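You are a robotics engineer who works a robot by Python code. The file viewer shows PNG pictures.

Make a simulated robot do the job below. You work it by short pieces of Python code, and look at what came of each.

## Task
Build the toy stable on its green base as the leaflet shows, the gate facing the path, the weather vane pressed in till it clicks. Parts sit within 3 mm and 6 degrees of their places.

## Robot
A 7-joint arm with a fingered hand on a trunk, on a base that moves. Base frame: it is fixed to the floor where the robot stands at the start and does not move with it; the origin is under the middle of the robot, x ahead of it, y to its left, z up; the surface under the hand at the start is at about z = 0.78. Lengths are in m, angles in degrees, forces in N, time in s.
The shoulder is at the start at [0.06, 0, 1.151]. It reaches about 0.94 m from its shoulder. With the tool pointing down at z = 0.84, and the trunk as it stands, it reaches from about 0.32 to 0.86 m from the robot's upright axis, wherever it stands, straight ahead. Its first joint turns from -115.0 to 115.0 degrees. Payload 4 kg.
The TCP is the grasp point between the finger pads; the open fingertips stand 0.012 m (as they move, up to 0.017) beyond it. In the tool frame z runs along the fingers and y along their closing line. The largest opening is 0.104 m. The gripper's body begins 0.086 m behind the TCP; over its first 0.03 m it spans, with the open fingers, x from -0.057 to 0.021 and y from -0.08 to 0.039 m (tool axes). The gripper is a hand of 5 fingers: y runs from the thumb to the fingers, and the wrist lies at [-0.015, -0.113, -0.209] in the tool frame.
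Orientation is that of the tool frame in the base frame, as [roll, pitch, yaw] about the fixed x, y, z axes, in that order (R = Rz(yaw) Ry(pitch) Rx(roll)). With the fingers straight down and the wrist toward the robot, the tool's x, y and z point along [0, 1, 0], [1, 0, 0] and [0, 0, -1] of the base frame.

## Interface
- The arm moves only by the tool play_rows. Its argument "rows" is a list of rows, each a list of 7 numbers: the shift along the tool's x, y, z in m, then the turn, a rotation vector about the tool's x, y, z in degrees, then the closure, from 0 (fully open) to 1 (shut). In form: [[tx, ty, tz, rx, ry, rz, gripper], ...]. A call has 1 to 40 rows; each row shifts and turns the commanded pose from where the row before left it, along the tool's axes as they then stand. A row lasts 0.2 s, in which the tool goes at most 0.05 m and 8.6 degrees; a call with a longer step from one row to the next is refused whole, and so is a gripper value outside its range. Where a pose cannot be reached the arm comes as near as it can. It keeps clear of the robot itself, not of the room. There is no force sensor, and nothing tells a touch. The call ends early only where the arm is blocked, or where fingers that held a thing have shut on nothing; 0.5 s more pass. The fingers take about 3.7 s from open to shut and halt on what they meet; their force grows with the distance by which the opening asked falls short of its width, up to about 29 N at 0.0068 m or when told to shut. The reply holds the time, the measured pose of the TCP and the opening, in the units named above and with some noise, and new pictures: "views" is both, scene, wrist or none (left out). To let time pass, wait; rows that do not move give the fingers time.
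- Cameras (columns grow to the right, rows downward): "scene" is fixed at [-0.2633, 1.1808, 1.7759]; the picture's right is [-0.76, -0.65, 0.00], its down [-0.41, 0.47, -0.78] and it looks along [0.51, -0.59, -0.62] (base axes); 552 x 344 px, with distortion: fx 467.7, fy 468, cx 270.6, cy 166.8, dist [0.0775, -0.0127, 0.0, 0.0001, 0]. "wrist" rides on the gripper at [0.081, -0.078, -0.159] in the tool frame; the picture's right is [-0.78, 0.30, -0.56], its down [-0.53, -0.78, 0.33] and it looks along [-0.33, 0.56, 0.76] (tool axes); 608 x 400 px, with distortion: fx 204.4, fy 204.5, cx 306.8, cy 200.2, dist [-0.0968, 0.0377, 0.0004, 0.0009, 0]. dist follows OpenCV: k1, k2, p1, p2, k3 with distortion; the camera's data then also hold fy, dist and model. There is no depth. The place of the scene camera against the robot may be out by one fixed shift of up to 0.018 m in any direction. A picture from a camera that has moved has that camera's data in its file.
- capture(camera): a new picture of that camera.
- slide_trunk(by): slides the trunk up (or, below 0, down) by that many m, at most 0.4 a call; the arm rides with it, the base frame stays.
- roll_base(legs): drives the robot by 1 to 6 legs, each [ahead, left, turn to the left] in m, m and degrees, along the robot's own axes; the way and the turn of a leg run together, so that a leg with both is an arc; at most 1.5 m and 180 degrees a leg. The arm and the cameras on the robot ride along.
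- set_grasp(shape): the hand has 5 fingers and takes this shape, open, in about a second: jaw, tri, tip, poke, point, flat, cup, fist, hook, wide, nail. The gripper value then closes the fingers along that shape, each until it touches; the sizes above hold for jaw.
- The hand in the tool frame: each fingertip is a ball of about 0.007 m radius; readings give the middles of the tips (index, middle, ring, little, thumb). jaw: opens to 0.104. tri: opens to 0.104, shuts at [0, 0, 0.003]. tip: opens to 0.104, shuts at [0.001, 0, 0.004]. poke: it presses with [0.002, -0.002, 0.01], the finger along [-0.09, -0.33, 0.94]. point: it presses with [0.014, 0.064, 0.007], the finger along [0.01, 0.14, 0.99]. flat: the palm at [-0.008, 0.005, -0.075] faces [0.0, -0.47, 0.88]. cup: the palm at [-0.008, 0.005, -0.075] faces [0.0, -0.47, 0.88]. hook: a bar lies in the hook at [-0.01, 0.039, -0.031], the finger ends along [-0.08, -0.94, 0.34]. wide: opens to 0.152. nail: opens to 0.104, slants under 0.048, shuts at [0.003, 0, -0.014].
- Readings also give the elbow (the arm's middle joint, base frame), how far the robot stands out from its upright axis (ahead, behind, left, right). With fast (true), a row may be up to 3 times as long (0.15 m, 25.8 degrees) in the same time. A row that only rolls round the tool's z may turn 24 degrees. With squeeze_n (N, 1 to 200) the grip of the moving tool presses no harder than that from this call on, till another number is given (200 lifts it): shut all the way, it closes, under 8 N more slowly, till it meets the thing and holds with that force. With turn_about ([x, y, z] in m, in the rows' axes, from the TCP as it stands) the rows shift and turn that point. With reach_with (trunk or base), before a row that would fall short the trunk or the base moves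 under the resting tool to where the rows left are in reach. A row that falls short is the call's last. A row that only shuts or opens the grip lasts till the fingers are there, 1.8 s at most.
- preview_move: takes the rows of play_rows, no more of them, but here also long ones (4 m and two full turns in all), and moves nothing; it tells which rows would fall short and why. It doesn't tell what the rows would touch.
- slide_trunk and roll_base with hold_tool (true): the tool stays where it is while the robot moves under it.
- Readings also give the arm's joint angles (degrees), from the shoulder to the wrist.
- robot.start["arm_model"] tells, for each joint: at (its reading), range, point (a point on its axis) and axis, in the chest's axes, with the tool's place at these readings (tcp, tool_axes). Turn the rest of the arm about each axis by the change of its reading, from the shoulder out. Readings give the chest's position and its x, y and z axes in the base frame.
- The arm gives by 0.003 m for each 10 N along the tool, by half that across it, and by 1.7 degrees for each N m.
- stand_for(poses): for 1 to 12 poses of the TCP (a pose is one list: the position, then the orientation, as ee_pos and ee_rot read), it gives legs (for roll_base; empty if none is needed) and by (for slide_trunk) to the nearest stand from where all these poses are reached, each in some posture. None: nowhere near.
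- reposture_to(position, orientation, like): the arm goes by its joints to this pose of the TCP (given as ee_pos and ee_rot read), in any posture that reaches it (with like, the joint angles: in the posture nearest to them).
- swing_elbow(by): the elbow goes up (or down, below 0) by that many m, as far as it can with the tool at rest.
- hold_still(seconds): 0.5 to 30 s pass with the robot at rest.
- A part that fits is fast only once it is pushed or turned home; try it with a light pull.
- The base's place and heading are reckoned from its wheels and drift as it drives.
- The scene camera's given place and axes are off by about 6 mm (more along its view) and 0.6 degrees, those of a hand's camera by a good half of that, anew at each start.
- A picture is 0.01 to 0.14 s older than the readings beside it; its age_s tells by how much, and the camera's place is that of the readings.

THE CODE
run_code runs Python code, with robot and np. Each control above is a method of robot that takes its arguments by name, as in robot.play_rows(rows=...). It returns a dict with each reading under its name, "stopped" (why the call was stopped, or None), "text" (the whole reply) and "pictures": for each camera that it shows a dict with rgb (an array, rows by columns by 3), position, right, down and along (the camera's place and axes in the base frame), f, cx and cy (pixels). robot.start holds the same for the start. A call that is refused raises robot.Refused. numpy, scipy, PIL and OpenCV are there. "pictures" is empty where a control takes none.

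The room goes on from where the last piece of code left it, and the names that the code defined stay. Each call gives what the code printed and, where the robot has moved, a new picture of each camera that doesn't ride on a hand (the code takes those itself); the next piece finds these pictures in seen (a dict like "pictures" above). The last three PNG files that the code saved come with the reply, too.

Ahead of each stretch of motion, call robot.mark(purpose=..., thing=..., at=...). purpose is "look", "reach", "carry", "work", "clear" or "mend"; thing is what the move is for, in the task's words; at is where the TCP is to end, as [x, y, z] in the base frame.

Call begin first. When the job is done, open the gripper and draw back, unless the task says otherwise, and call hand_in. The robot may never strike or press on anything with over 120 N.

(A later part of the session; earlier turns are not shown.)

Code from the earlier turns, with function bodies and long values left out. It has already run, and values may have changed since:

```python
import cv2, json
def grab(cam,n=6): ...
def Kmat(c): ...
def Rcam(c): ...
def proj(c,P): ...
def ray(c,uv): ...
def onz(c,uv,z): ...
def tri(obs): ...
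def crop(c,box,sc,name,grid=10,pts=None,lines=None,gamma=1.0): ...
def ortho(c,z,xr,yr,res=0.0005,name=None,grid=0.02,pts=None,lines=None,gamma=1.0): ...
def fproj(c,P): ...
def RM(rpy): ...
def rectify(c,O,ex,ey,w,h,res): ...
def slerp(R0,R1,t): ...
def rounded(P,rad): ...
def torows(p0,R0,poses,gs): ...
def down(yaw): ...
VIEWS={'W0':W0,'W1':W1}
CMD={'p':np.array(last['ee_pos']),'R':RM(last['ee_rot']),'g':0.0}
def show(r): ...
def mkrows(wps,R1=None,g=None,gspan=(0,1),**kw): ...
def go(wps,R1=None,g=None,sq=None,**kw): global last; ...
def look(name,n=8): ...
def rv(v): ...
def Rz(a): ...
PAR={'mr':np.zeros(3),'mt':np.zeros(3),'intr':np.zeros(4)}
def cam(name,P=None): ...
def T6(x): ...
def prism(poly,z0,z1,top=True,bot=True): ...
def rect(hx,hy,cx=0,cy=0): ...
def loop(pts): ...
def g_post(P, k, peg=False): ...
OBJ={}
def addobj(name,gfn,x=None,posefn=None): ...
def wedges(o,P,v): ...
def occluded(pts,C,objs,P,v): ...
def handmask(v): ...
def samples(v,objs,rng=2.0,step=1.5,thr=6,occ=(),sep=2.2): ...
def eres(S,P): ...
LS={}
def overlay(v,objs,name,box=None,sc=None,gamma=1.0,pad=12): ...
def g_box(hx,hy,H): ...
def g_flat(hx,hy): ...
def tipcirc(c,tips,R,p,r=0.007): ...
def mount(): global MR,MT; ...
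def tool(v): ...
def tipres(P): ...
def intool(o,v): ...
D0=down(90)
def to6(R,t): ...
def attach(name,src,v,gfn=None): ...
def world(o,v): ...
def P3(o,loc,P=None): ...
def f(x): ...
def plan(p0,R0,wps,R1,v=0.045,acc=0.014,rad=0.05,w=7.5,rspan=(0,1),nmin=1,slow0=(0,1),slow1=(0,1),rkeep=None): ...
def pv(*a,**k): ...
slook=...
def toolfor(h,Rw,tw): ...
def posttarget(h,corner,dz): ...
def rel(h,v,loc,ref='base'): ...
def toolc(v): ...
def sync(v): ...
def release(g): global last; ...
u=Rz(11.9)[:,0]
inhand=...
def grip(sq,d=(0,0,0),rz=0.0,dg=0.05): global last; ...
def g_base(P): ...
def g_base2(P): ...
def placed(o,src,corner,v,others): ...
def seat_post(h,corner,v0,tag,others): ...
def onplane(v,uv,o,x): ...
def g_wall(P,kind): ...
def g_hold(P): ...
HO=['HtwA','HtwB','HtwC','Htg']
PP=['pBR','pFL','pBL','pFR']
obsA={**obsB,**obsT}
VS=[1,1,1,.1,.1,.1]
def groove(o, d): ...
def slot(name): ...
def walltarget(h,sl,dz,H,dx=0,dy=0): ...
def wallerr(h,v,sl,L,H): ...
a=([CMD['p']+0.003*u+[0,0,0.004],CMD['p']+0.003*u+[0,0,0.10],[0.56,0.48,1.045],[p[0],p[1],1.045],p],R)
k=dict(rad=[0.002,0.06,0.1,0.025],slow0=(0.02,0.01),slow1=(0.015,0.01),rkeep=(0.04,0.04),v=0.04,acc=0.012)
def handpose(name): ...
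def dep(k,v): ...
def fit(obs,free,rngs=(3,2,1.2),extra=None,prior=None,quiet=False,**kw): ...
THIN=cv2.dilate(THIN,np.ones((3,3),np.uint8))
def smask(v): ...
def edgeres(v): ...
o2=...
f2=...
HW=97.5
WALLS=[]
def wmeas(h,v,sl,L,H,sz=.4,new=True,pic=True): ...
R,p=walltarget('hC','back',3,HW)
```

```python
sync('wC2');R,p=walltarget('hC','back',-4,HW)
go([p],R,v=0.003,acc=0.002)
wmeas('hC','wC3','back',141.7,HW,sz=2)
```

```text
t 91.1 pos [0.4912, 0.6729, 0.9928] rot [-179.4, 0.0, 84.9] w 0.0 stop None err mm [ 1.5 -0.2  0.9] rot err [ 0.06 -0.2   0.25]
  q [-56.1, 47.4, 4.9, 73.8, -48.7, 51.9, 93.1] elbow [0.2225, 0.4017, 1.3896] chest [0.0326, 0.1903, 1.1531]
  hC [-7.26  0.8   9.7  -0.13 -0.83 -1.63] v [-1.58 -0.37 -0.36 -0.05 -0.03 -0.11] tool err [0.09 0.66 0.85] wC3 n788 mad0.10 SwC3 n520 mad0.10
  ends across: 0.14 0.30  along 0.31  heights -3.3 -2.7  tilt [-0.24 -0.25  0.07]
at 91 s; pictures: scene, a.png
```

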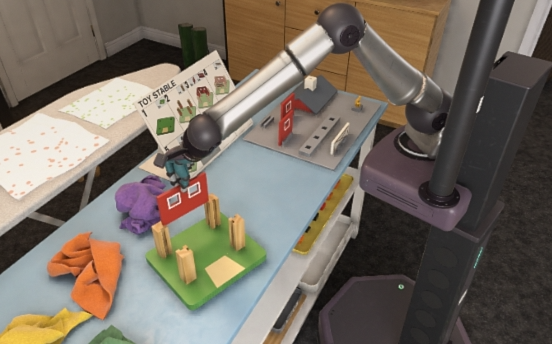

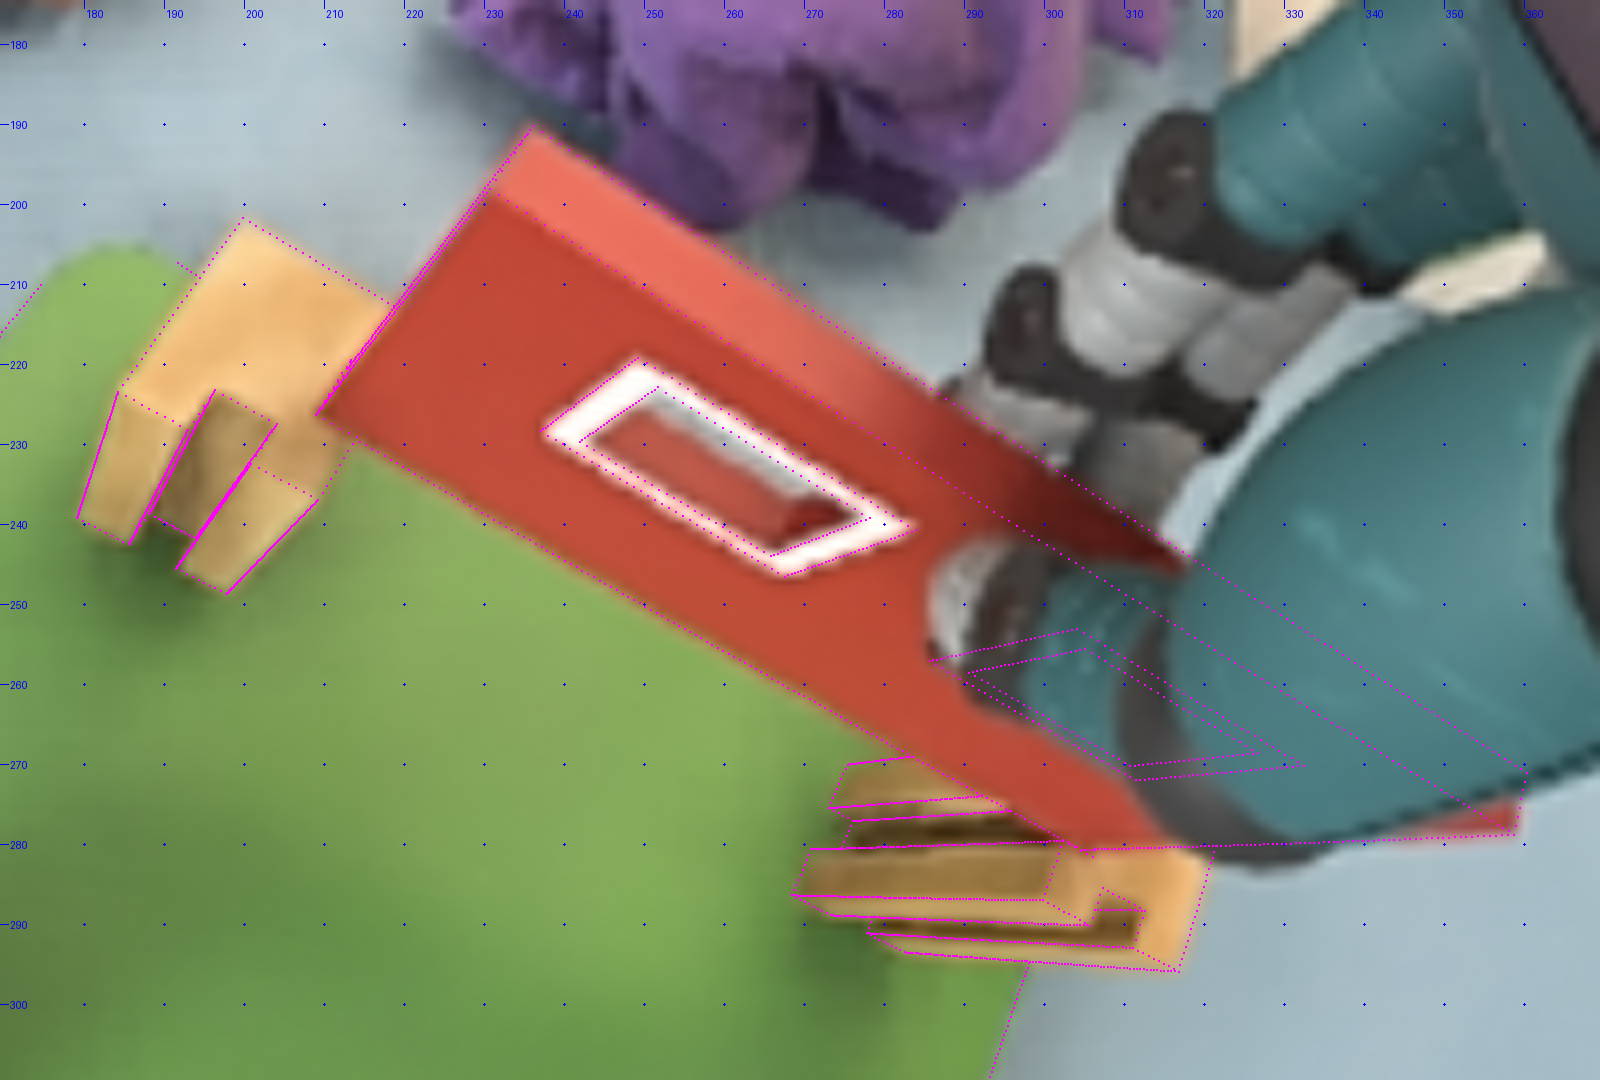

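```python
sync('wC3');R,p=walltarget('hC','back',-55,HW);h0=PAR['hC'].copy()
go([p],R,v=0.01,acc=0.003)
a,b=wmeas('hC','wC4','back',141.7,HW,sz=2)
if np.abs(PAR['hC']-h0).max()<1.5:
    sync('wC4');R,p=walltarget('hC','back',-100.8,HW)
    go([p],R,v=0.01,acc=0.004,slow1=(0.005,0.004))
    a,b=wmeas('hC','wC5','back',141.7,HW,sz=2)
    overlay('wC5',['hC','base']+PP,'a.png',box=(130,150,450,400),sc=5)
```

```text
t 93.2 pos [0.4904, 0.6725, 0.9407] rot [-178.9, -0.3, 84.7] w 0.0 stop None err mm [ 0.5 -0.6  0. ] rot err [ 0.2   0.25 -0.03]
  q [-57.1, 52.2, 2.7, 74.5, -50.2, 47.0, 97.5] elbow [0.2288, 0.4184, 1.3658] chest [0.0327, 0.1904, 1.1531]
  hC [-7.25  0.66  9.59  0.34 -0.84 -1.56] v [-1.62  0.42 -0.13 -0.03 -0.07 -0.1 ] tool err [0.22 0.08 0.31] wC4 n933 mad0.10 SwC4 n459 mad0.10
  ends across: 0.01 0.08  along 0.72  heights -54.2 -55.3  tilt [0.44 0.11 0.03]
t 95.1 pos [0.4917, 0.6739, 0.8972] rot [-179.3, 0.2, 84.8] w 0.0001 stop None err mm [1.8 0.8 2.2] rot err [ 0.12 -0.16  0.13]
  q [-57.9, 57.2, 1.7, 73.8, -53.0, 44.4, 101.7] elbow [0.2374, 0.4368, 1.3403] chest [0.0322, 0.1899, 1.1531]
  hC [-7.11  0.56  9.69  0.22 -0.34 -1.72] v [ 0.1   0.22 -1.26  0.02 -0.06 -0.09] tool err [-0.02  0.05  1.91] wC5 n1021 mad0.10 SwC5 n480 mad0.10
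  ends across: -0.22 -0.55  along -0.01  heights -98.8 -98.9  tilt [ 0.04  0.27 -0.13]
at 95 s; pictures: scene, a.png
```

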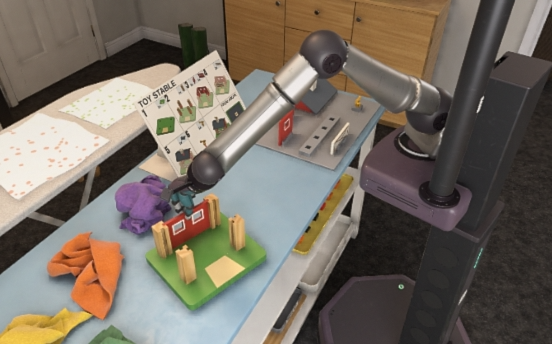

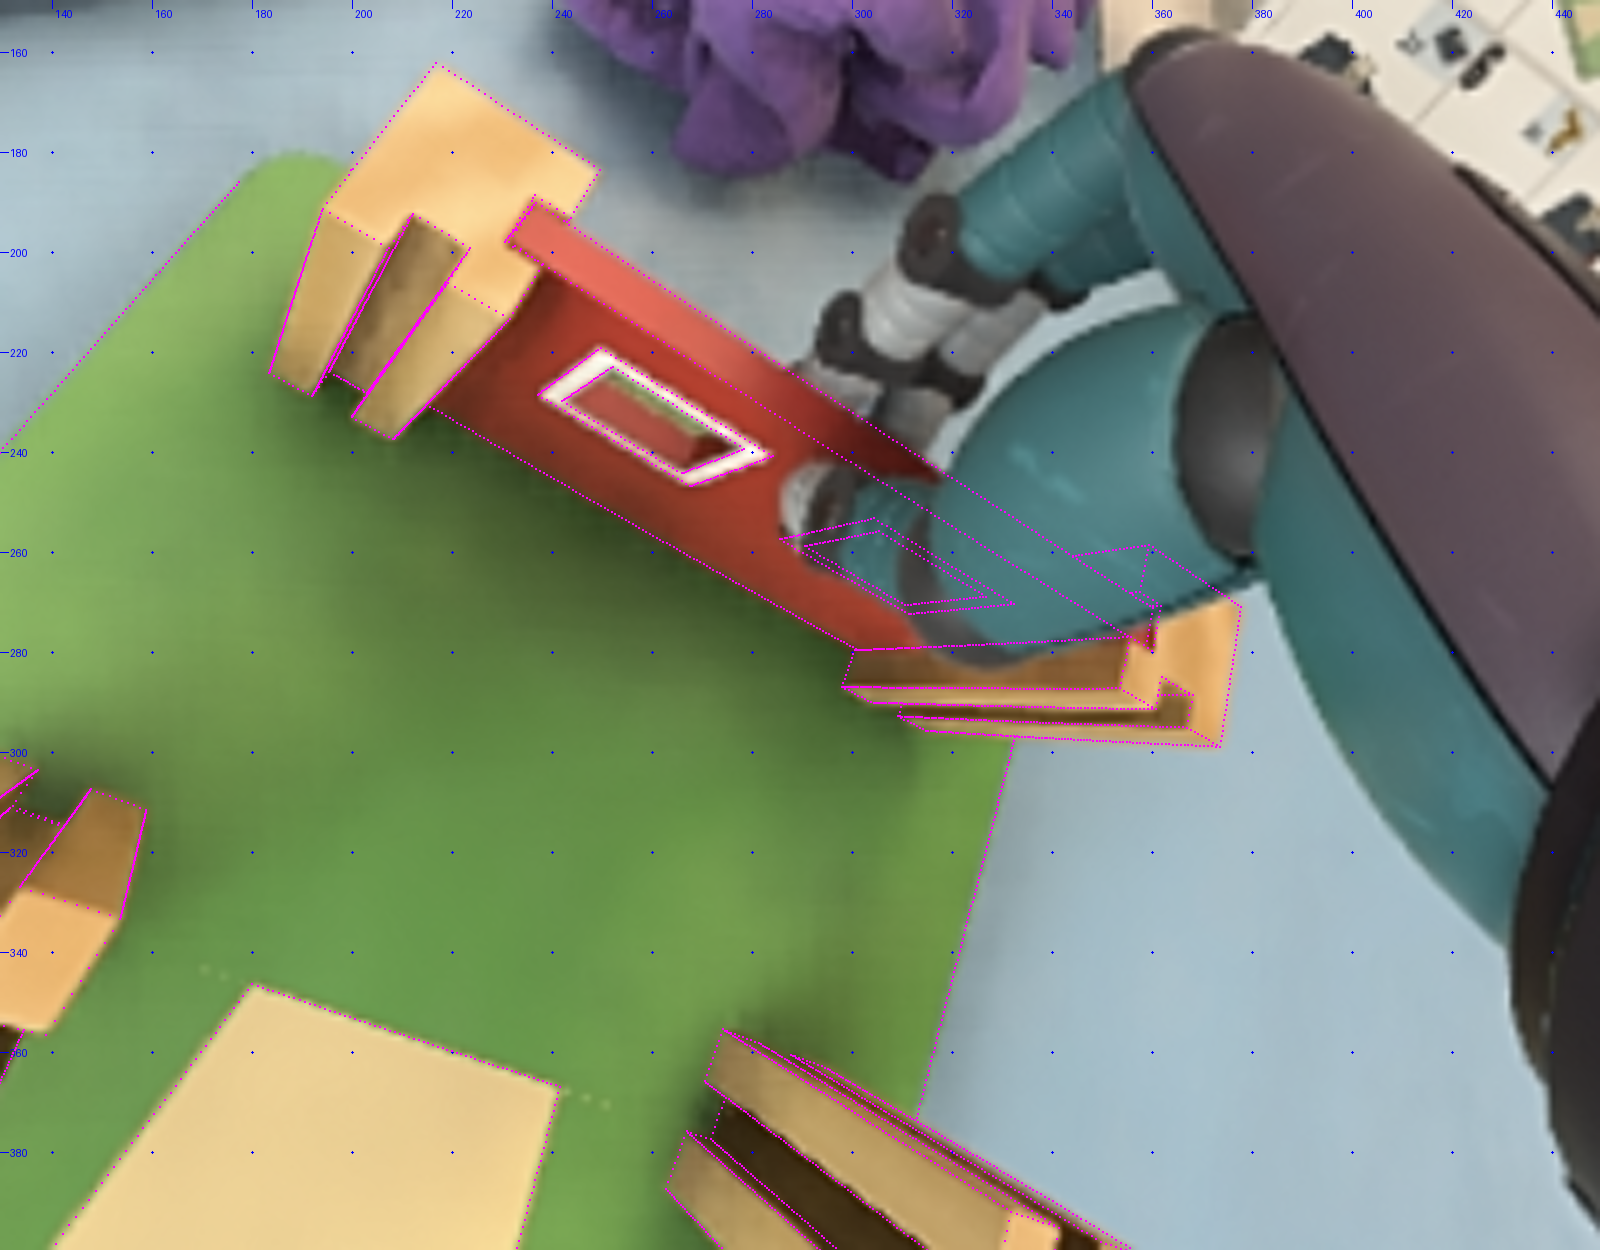

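```python
def wall_placed(o,h,vprev,v):
    addobj(o,OBJ[h][0],world(h,vprev));look(v);slook('S'+v,v);PAR['v_'+v]=PAR['v_'+vprev].copy();smask('S'+v)
    f={'v_'+v:[1,1,1,.2,.2,.2],o:[1,1,1,.3,.5,.5]}
    fit({v:(['base',o]+PP+WALLS,()),'S'+v:(['base',o]+PP+WALLS,())},f,rngs=(2.5,1.5,1),quiet=True);WALLS.append(o)
    d=rel(o,v,(0,0,0));print(o,'top rel base',d,'mad',np.median(np.abs(eres(LS[v],PAR))))
    overlay(v,['base']+PP+WALLS,'b.png',box=(100,130,470,400),sc=4);return d
robot.mark(purpose='clear',thing='back wall',at=[float(x) for x in CMD['p']+[0,0,0.06]])
release(0.68)
d=wall_placed('wBack','hC','wC5','r5')
if abs(d[2]-98.5)<2:
    sync('r5');tg_=PAR['twB'][:3]/1000+0.0045*u;tg_[2]-=0.005
    robot.mark(purpose='reach',thing='first side wall',at=[float(x) for x in tg_])
    a=([CMD['p']+[0,0,0.07],tg_+[0,0,0.075],tg_],down(103),0.65);k=dict(rad=0.04,slow0=(0.015,0.012),slow1=(0.025,0.012),rkeep=(0.04,0.05),gspan=(0.3,0.4))
    if pv(*a,**k):
        go(*a,**k);c=look('wBg')
        fit({'wBg':(['twA','twB','tg','tray'],HO)},{'v_wBg':VS},rngs=(3,2,1.2,1))
        print(inhand('twB','wBg'));overlay('wBg',['twA','twB'],'a.png',box=(30,130,480,400),sc=4)
```

```text
t 96.6 pos [0.4903, 0.672, 0.8942] rot [-179.3, 0.3, 84.7] w 0.0342 stop None err mm [ 0.4 -1.1 -0.8] rot err [ 0.02 -0.15  0.03]
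  q [-58.0, 57.4, 1.6, 73.8, -53.0, 44.3, 101.9] elbow [0.2345, 0.4364, 1.3404] chest [0.0326, 0.1904, 1.1529]
wBack top rel base [54.53  0.24 98.64  0.05 -0.01 -0.21] mad 0.10873068964812616
23 rows: every row is in reach

t 101.8 pos [0.6728, 0.0259, 0.8844] rot [-179.5, -0.2, 102.8] w 0.0357 stop None err mm [-1.2 -2.6 -2.4] rot err [ 0.08  0.53 -0.2 ]
  q [54.4, 66.9, 50.8, 84.5, -56.7, 20.1, -1.6] elbow [0.2681, -0.0774, 1.2895] chest [0.0325, 0.1859, 1.1518]
wBg n493 mad0.10
  v_wBg [ 1.03 -0.71  0.08  0.05  0.05  0.16] sd [0.14 0.23 0.14 0.06 0.05 0.03]
[-3.57  0.67  7.4  -0.1  -0.49 -0.87]
at 102 s; pictures: scene, b.png, a.png
```

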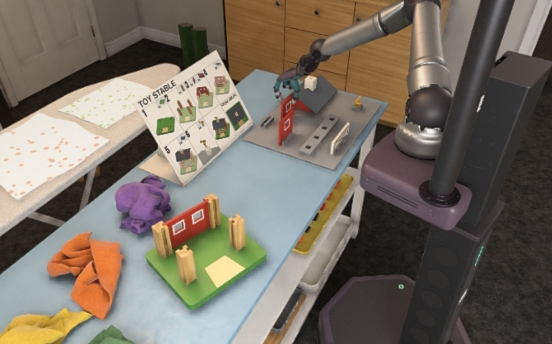

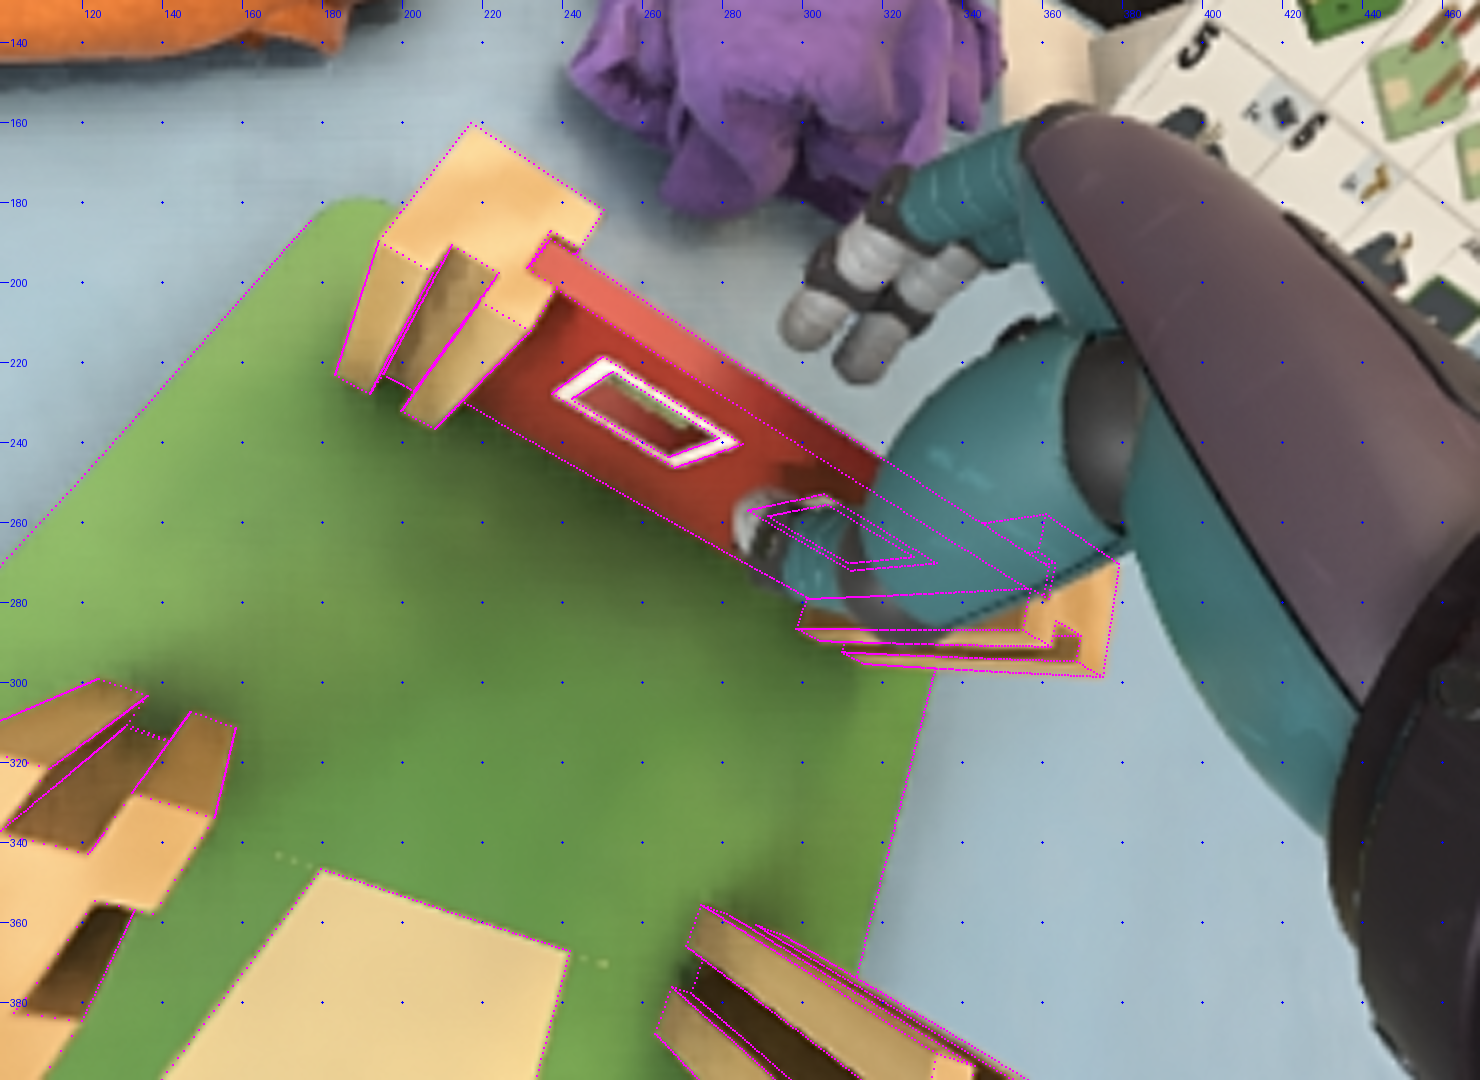

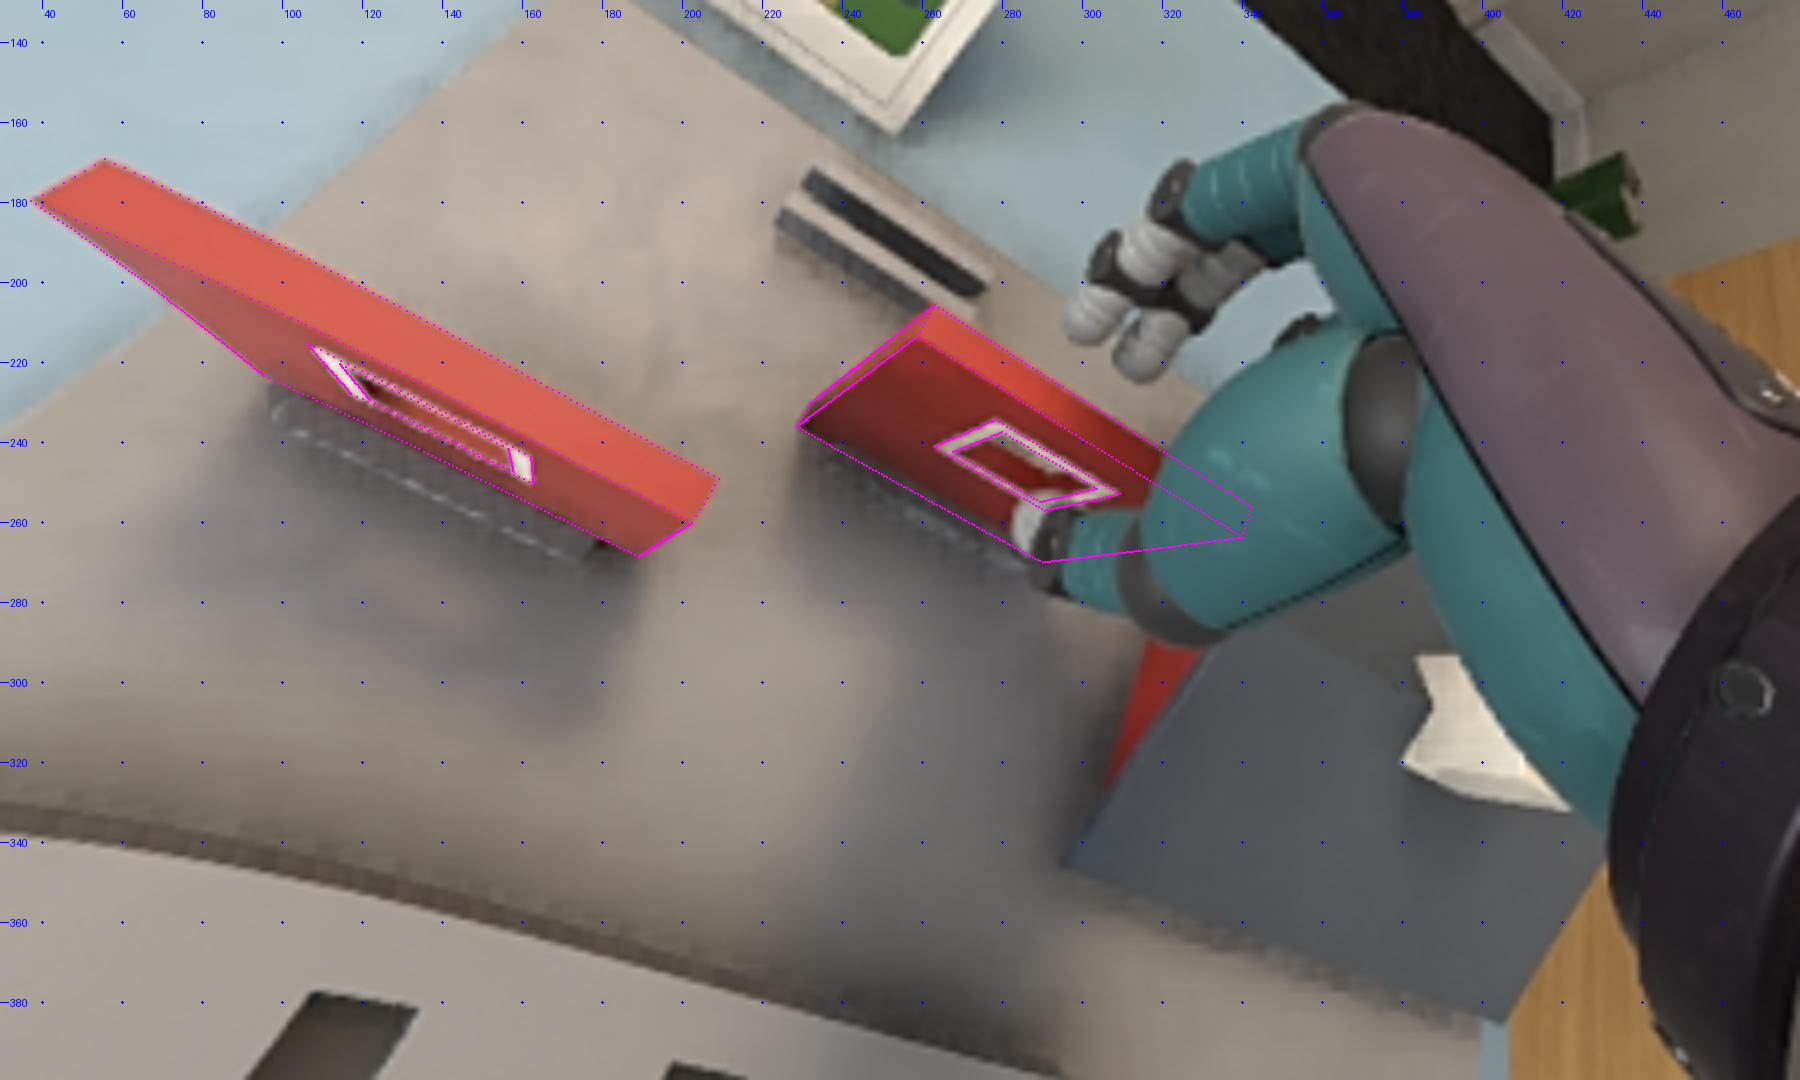

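```python
HW=98.0;PAR['side'][2]=HW
sync('wBg');r=grip(14)
c=look('wBc');c['mask']=THIN;attach('hB','twB','wBc');tp=np.array(r['fingertips']);yc=((tp[0,1]+tp[1,1])/2+tp[4,1])*500-0.5
PAR['hB'][4]=np.degrees((yc-PAR['hB'][0])/95);PAR['hB'][0]=yc;PAR['hB'][2]=7.4
fit({'wBc':(['hB','twA','tray'],HO)},{'v_wBc':VS,'hB':[3,3,.5,.5,3,3]},rngs=(3,2.5,1.5,1))
overlay('wBc',['hB'],'b.png',pad=20,sc=6)
gap=(tp[0,1]+tp[1,1])/2-tp[4,1];print(gap)
if gap>0.016:
    sync('wBc');PAR['hB'][4:]=[-0.8,-1.5];R,p=walltarget('hB','left',8,HW);print(p)
    robot.mark(purpose='carry',thing='side wall into the grooves of the left posts',at=[float(x) for x in p-[0,0,0.108]])
    a=([CMD['p']+[0,0,0.145],[p[0],p[1],1.045],p],R);k=dict(rad=[0.06,0.03],slow0=(0.02,0.01),slow1=(0.015,0.01),rkeep=(0.10,0.04),v=0.04,acc=0.012)
    if pv(*a,**k):
        r=go(*a,**k);print(r['fingertips'])
        wmeas('hB','wB1','left',91.7,HW,sz=.7)
        overlay('wB1',['hB','base']+PP+WALLS,'a.png',box=(140,160,440,400),sc=5);overlay('SwB1',['hB','base']+PP+WALLS,'c.png')
```

```text
t 104.3 pos [0.6728, 0.0259, 0.8846] rot [-179.6, -0.1, 102.8] w 0.0009 stop None err mm [-0.4 -1.8  0.2] rot err [ 0.02 -0.1  -0.05]
  q [54.3, 66.9, 50.7, 84.5, -56.7, 20.0, -1.5] elbow [0.2681, -0.0774, 1.2895] chest [0.0324, 0.1859, 1.1518]
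  tips [[0.0091, 0.0075, 0.0036], [-0.0085, 0.008, 0.004], [0.0, -0.0107, 0.003]]
wBc n475 mad0.10
  v_wBc [ 0.89 -0.56  0.41  0.02  0.01  0.19] sd [0.14 0.24 0.23 0.07 0.05 0.05]
  hB [-1.79  0.72  7.51 -0.11  0.18 -1.01] sd [0.26 0.22 0.47 0.23 0.27 0.3 ]
0.01845
[0.4385 0.762  1.0064]
29 rows: every row is in reach

t 110.7 pos [0.4385, 0.7624, 1.0082] rot [-179.7, 0.2, 174.2] w 0.0003 stop None err mm [0.  0.4 1.8] rot err [ 0.47 -0.36 -0.09]
  q [-21.9, 66.2, 65.5, 68.1, -56.6, 41.5, -3.7] elbow [0.3747, 0.3038, 1.2928] chest [0.0328, 0.1899, 1.1524]
[[0.0091, 0.0075, 0.0036], [-0.0063, 0.0063, 0.0038], [-0.0242, -0.0037, -0.0651], [-0.0367, -0.0048, -0.0701], [0.0013, -0.0106, 0.003]]
  hB [-2.39  2.01  7.35  0.27 -1.26 -4.14] v [ 0.39 -1.46  0.74  0.06 -0.03  0.12] tool err [-1.99 -2.51  1.67] wB1 n726 mad0.19 SwB1 n491 mad0.10
  ends across: 0.24 -4.02  along 3.10  heights 9.6 9.4  tilt [ 0.07 -0.9  -2.66]
at 111 s; pictures: scene, b.png, a.png, c.png
```

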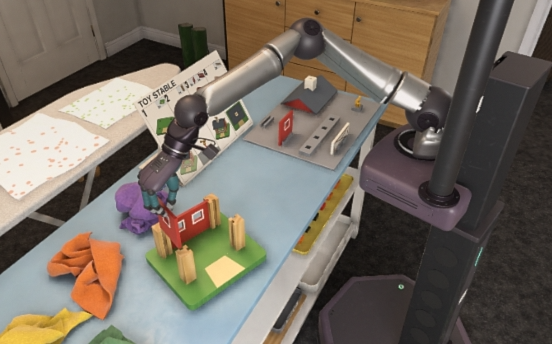

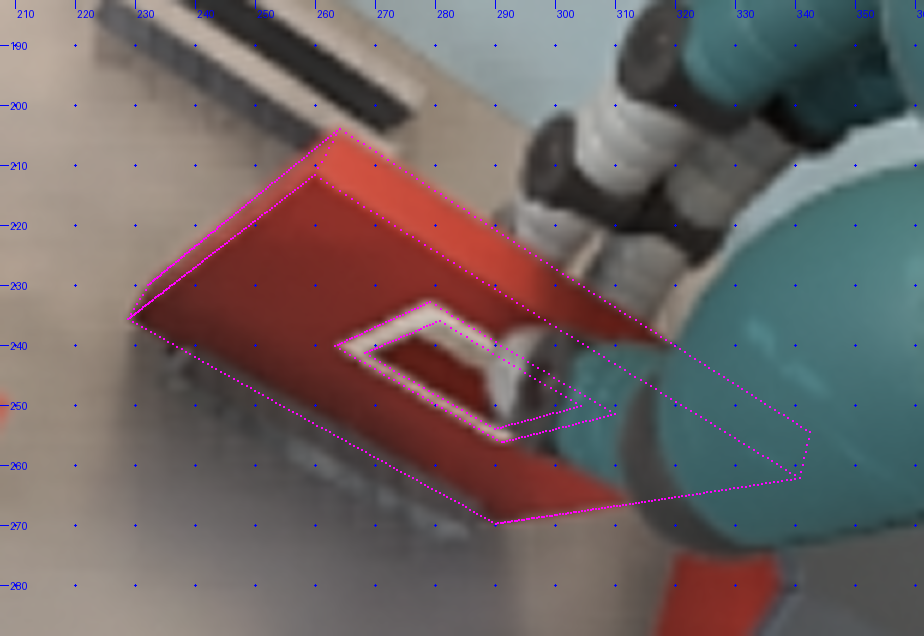

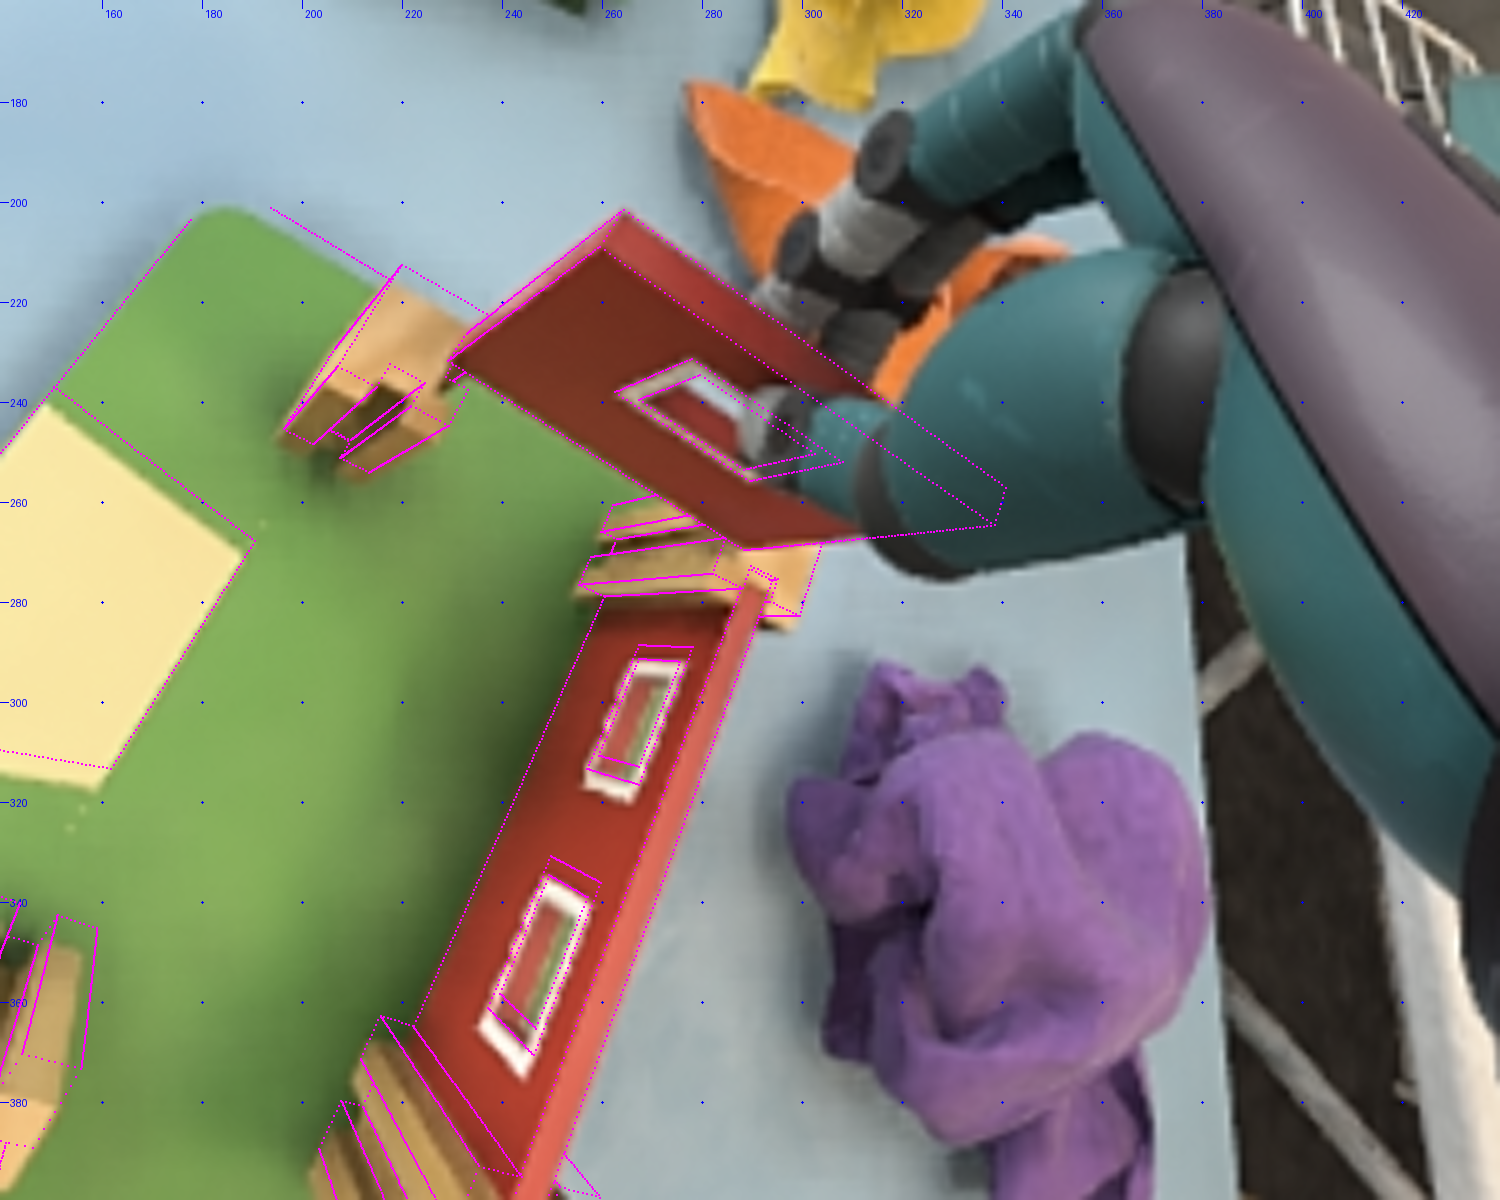

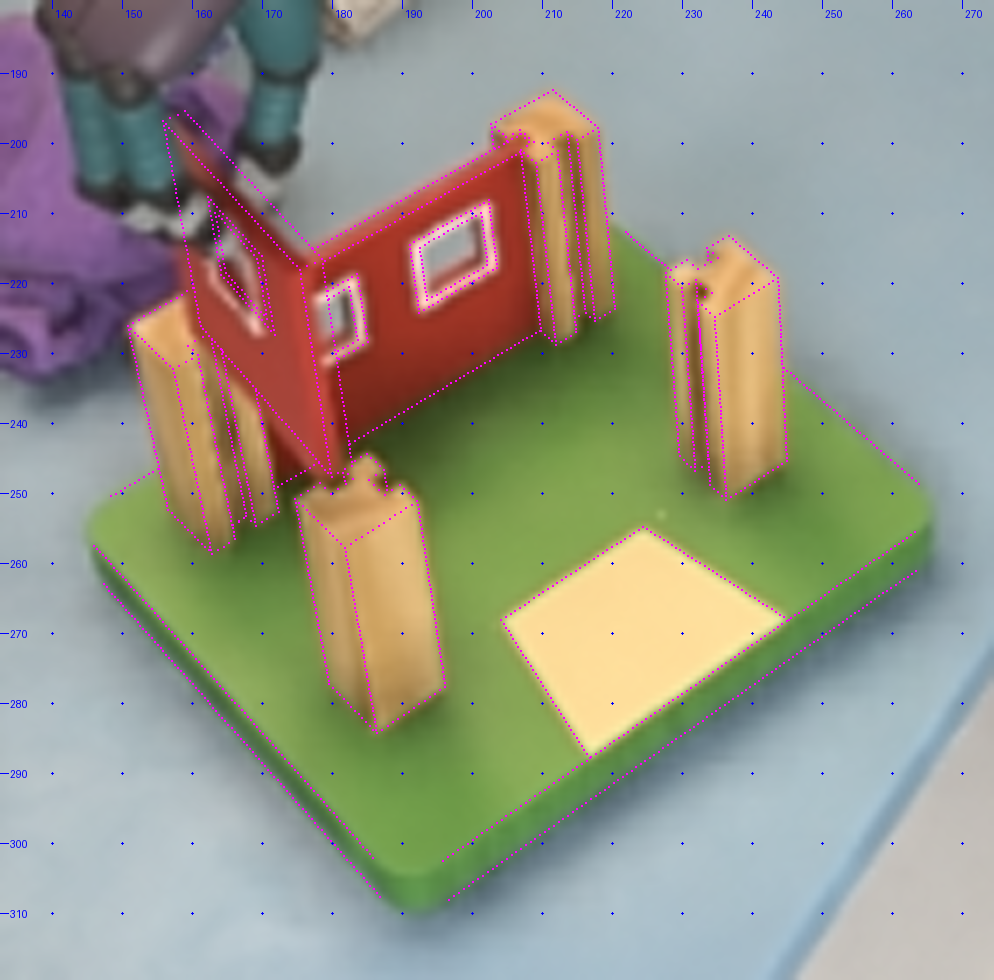

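```python
TH1=np.array([(284,224),(292,220),(294,210),(308,204),(311,191),(322,187),(355,160),(368,153),(395,163),(440,192),(490,235),(540,230),(607,245),(607,399),(435,399),(430,338),(395,305),(380,267),(342,279),(330,284),(320,283),(311,275),(297,265),(288,261),(285,250),(288,243),(297,241),(316,245),(290,228)],float)
TH2=TH1.copy();TH2[:6]=[(289,218),(294,214),(296,203),(309,197),(312,184),(322,181)];TH2[17:]=[(380,265),(345,272),(329,276),(318,274),(310,265),(298,258),(290,254),(287,243),(290,237),(298,236),(317,240),(294,222)]
def thinmask(v):
    t=(VIEWS[v]['tips'][4,1]+0.0156)/0.005;m=np.zeros((400,608),np.uint8);cv2.fillPoly(m,[(TH1+(TH2-TH1)*t).round().astype(np.int32)],1);VIEWS[v]['mask']=cv2.dilate(m,np.ones((3,3),np.uint8))
def coarse(v,objs,occ=(),span=7):
    c=cam(v);g=cv2.GaussianBlur(c['rgb'].astype(np.float32),(0,0),0.8)
    gx=cv2.Sobel(g,cv2.CV_32F,1,0);gy=cv2.Sobel(g,cv2.CV_32F,0,1)
    S=samples(v,objs,2,occ=occ,thr=-1);pts=np.zeros((len(S['O']),3))
    for oi,o in enumerate(S['objs']):
        k=S['O']==oi;E=wedges(o,PAR,v)[S['EI'][k]];pts[k]=E[:,0]+(E[:,1]-E[:,0])*S['TT'][k][:,None]
    best=(-1,None)
    for dx in np.arange(-span,span+.1,1):
        for dy in np.arange(-span,span+.1,1):
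            for dz in(-2,0,2):
                uv=fproj(c,pts-np.array([dx,dy,dz])*1e-3).astype(np.float32)
                a=cv2.remap(gx,uv[:,:1].copy(),uv[:,1:].copy(),cv2.INTER_LINEAR)[:,0];b=cv2.remap(gy,uv[:,:1].copy(),uv[:,1:].copy(),cv2.INTER_LINEAR)[:,0]
                sc=np.sqrt(np.linalg.norm(a*S['n'][:,:1]+b*S['n'][:,1:],axis=1)).sum()
                if sc>best[0]:best=(sc,np.array([dx,dy,dz]))
    PAR['v_'+v]=PAR.get('v_'+v,np.zeros(6))+np.r_[best[1],0,0,0];return best[1]
VW=[4,4,2,.25,.25,.25]
def wmeas(h,v,sl,L,H,sz=.4,new=True,pic=True):
    if new:
        look(v);slook('S'+v,v)
    if new or 'v_'+v not in PAR:
        thinmask(v);coarse(v,['base']+PP+WALLS,[h])
        fit({v:(['base',h]+PP+WALLS,())},{'v_'+v:VW,h:[1,1,sz,1,2,2]},rngs=(3,2),quiet=True);smask('S'+v)
    fit({v:(['base',h]+PP+WALLS,()),'S'+v:(['base',h]+PP+WALLS,())},{'v_'+v:VW,h:[1,1,sz,1,2,2]},rngs=(1.5,1,1),quiet=True)
    print(' ',h,PAR[h].round(2),'v',PAR['v_'+v].round(2),'tool err',((toolc(v)[1]-CMD['p'])*1000).round(2),' '.join('%s n%d mad%.2f'%(k,len(LS[k]['O']),np.median(np.abs(eres(LS[k],PAR)))) for k in(v,'S'+v)))
    if pic:overlay(v,[h,'base']+PP+WALLS,'a.png',box=(170,175,370,310),sc=8)
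    return wallerr(h,v,sl,L,H)
PAR.pop('v_wB1');wmeas('hB','wB1','left',91.7,HW,new=False)
o2={'wB1':(['base','hB']+PP+WALLS,()),'SwB1':(['base','hB']+PP+WALLS,()),'r5':(['base']+PP+WALLS,()),'Sr5':(['base']+PP+WALLS,()),'r4':(['base','pFL','pFR'],['pBL','pBR']),'wC2':(['base','pFL','pFR'],['pBL','pBR','hC'])}
f2={'v_wB1':VW,'v_r5':VS,'v_r4':VS,'v_wC2':VS,'v_S':[15,15,15,.7,.7,.7],'hB':[2,2,.5,1,3,3],'wBack':[1,1,1,.1,.5,.5]}
for o in PP:f2[o]=[1,1,.3,.1,.1,1]
fit(o2,f2,rngs=(1.5,1,1))
for n_ in('back','front','right','left'):print(n_,slot(n_),PAR['slot_'+n_])
wallerr('hB','wB1','left',91.7,HW)
overlay('wB1',['hB','base']+PP+WALLS,'a.png',box=(140,180,360,400),sc=7)
```

```text
hB [-2.52  2.02  7.58  0.37 -1.28 -4.1 ] v [1.3  2.78 0.6  0.19 0.01 0.09] tool err [-1.16  2.03  1.62] wB1 n954 mad0.10 SwB1 n525 mad0.10
  ends across: 4.95 0.70  along 3.10  heights 9.9 9.5  tilt [ 0.22 -1.05 -2.66]
wB1 n957 mad0.10 | SwB1 n526 mad0.10 | r5 n925 mad0.10 | Sr5 n481 mad0.10 | r4 n773 mad0.11 | wC2 n491 mad0.10
  v_wB1 [1.6  2.93 0.56 0.16 0.07 0.09] sd [0.43 0.45 0.2  0.08 0.07 0.04]
  v_r5 [-0.29 -1.28 -0.09 -0.11 -0.08 -0.12] sd [0.2  0.18 0.13 0.04 0.05 0.04]
  v_r4 [-0.93 -0.21  0.75  0.1   0.02 -0.06] sd [0.19 0.19 0.15 0.04 0.05 0.04]
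  v_wC2 [ 0.2  -0.53 -0.27 -0.06  0.   -0.08] sd [0.33 0.3  0.21 0.05 0.06 0.04]
  v_S [-3.94 16.93 -2.53  0.19  0.43  0.27] sd [2.54 2.04 2.32 0.11 0.14 0.07]
  hB [-2.57  2.05  7.7   0.36 -1.3  -4.11] sd [0.21 0.19 0.39 0.23 0.12 0.21]
  wBack [482.38 674.56 906.82   0.05  -0.06  -6.91] sd [0.23 0.18 0.43 0.1  0.09 0.1 ]
  pBR [473.25 595.12 907.97   0.     0.05  -6.79] sd [0.18 0.26 0.22 0.09 0.09 0.47]
  pFL [383.05 766.99 907.72  -0.04   0.06  -5.76] sd [0.09 0.08 0.12 0.05 0.05 0.09]
  pBL [491.93 753.74 907.81   0.01  -0.09  -5.88] sd [0.15 0.12 0.23 0.08 0.08 0.3 ]
  pFR [364.28 607.96 907.92  -0.05   0.02  -8.18] sd [0.11 0.13 0.2  0.07 0.07 0.22]
back 142.7138863467451 [482.6569 674.4239 907.9633   0.       0.      -6.7608]
front 143.1283741805876 [373.8425 687.4532 907.9633   0.       0.      -6.6998]
right 92.72514843619815 [418.7545 601.4411 907.9633   0.       0.      83.4186]
left 92.68975103501334 [437.4879 760.3715 907.9633   0.       0.      82.86  ]
  ends across: 5.02 0.63  along 2.94  heights 9.9 9.4  tilt [ 0.26 -1.03 -2.74]
at 111 s; pictures: a.png
```

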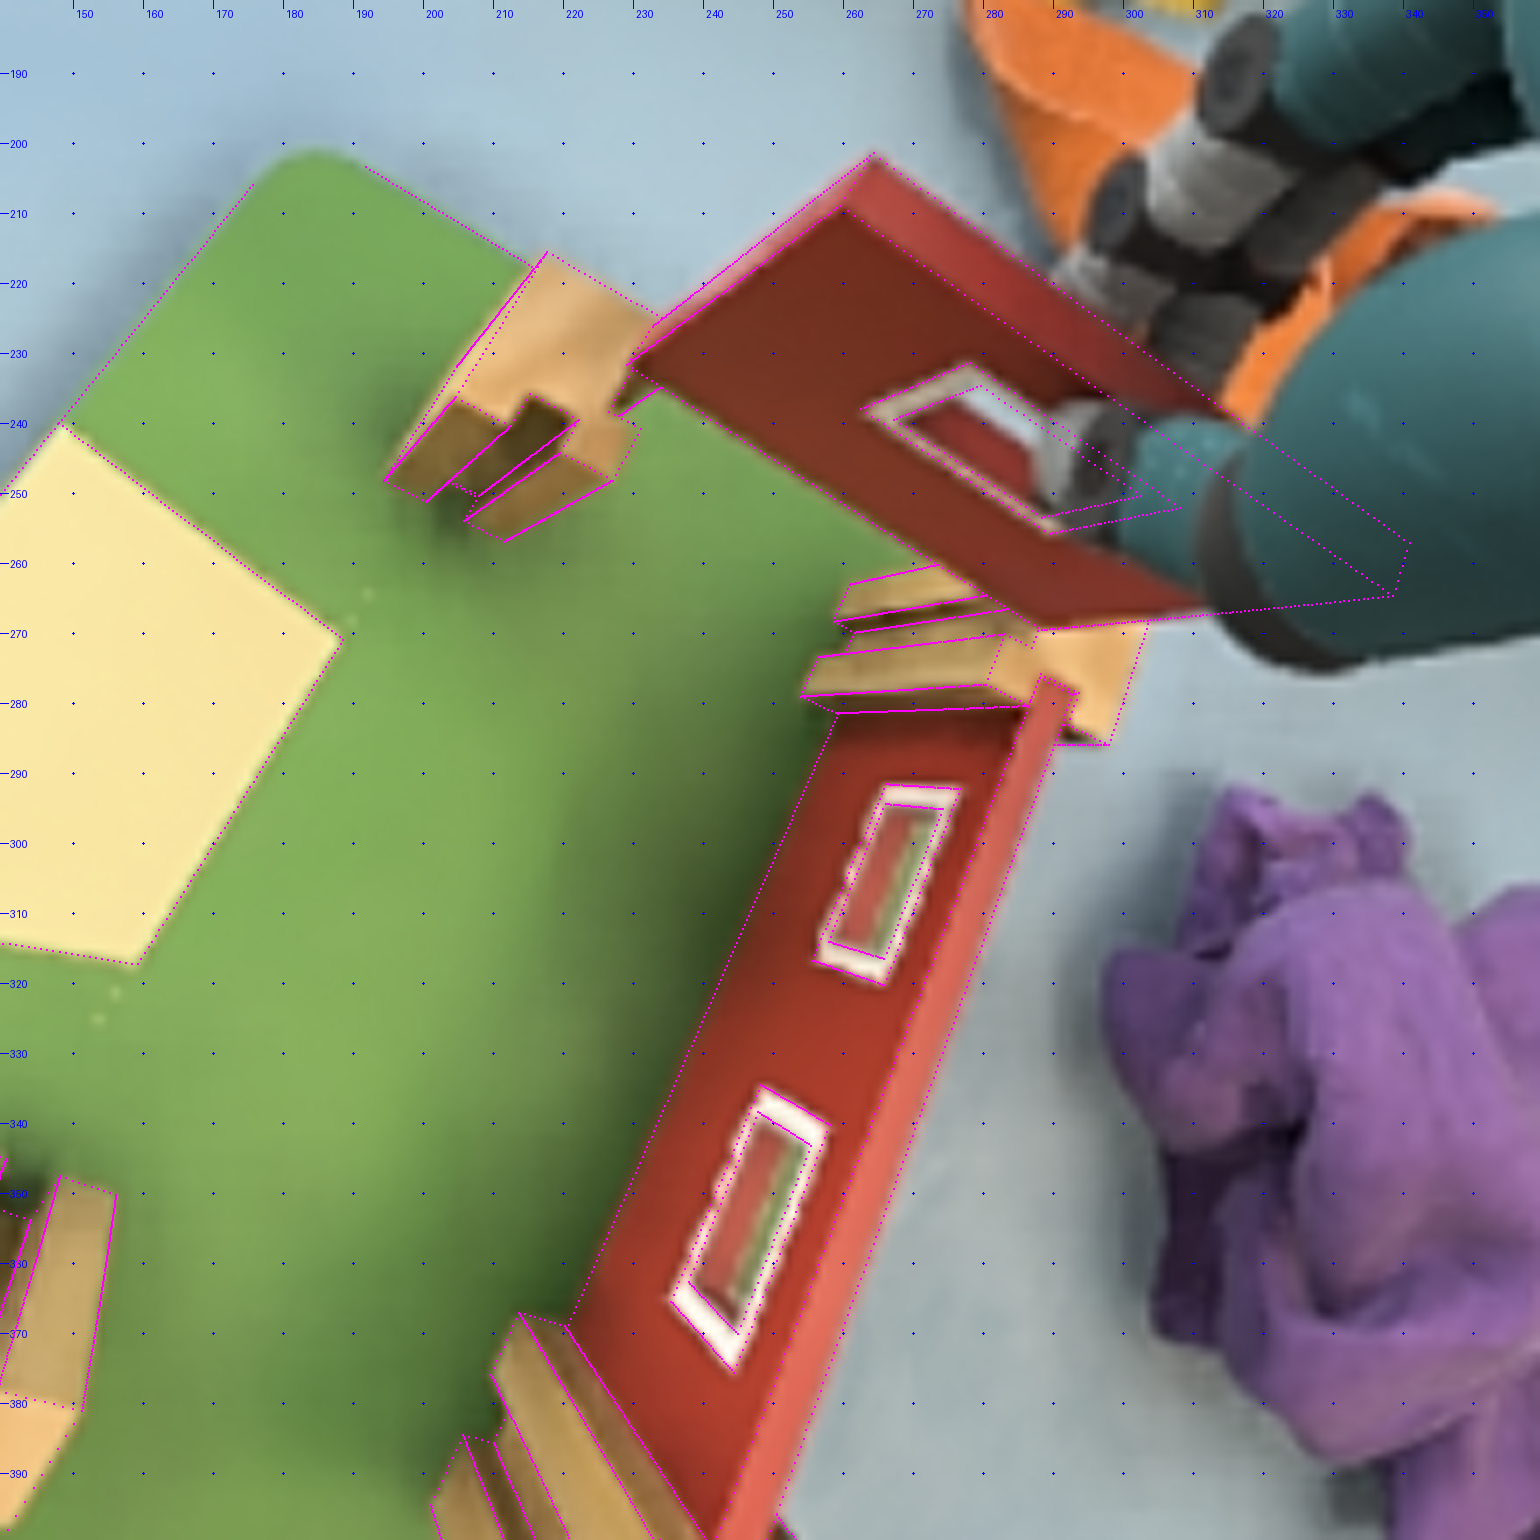

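```python
def good(a,b,tol=0.4): return max(abs(a[0]),abs(b[0]),abs(a[1]+b[1])/2)<tol
sync('wB1');R,p=walltarget('hB','left',3.5,HW)
go([p],R,v=0.004,acc=0.003,w=1.5)
a,b=wmeas('hB','wB2','left',91.7,HW)
if good(a,b,0.6):
    sync('wB2');R,p=walltarget('hB','left',-4,HW);_,p1=walltarget('hB','left',2,HW)
    go([p1,p],R,v=0.003,acc=0.002,rad=0.0005,rspan=(0,.3))
    wmeas('hB','wB3','left',91.7,HW,sz=2)
```

```text
t 111.9 pos [0.4406, 0.7613, 1.001] rot [-178.5, 0.1, 177.3] w 0.0008 stop None err mm [ 0.9 -1.4 -0.7] rot err [-0.19  0.26  0.33]
  q [-22.1, 68.0, 66.7, 66.0, -55.6, 43.9, -8.8] elbow [0.3822, 0.3065, 1.2837] chest [0.0329, 0.1899, 1.1524]
  hB [ -2.79   1.39   7.65  -2.16  -0.77 -11.25] v [0.42 2.67 0.55 0.11 0.09 0.04] tool err [-0.29  0.46 -0.12] wB2 n875 mad0.10 SwB2 n520 mad0.10
  ends across: 4.86 -6.09  along -4.47  heights 1.5 5.4  tilt [-2.4   0.52 -6.87]
at 112 s; pictures: scene, a.png
```

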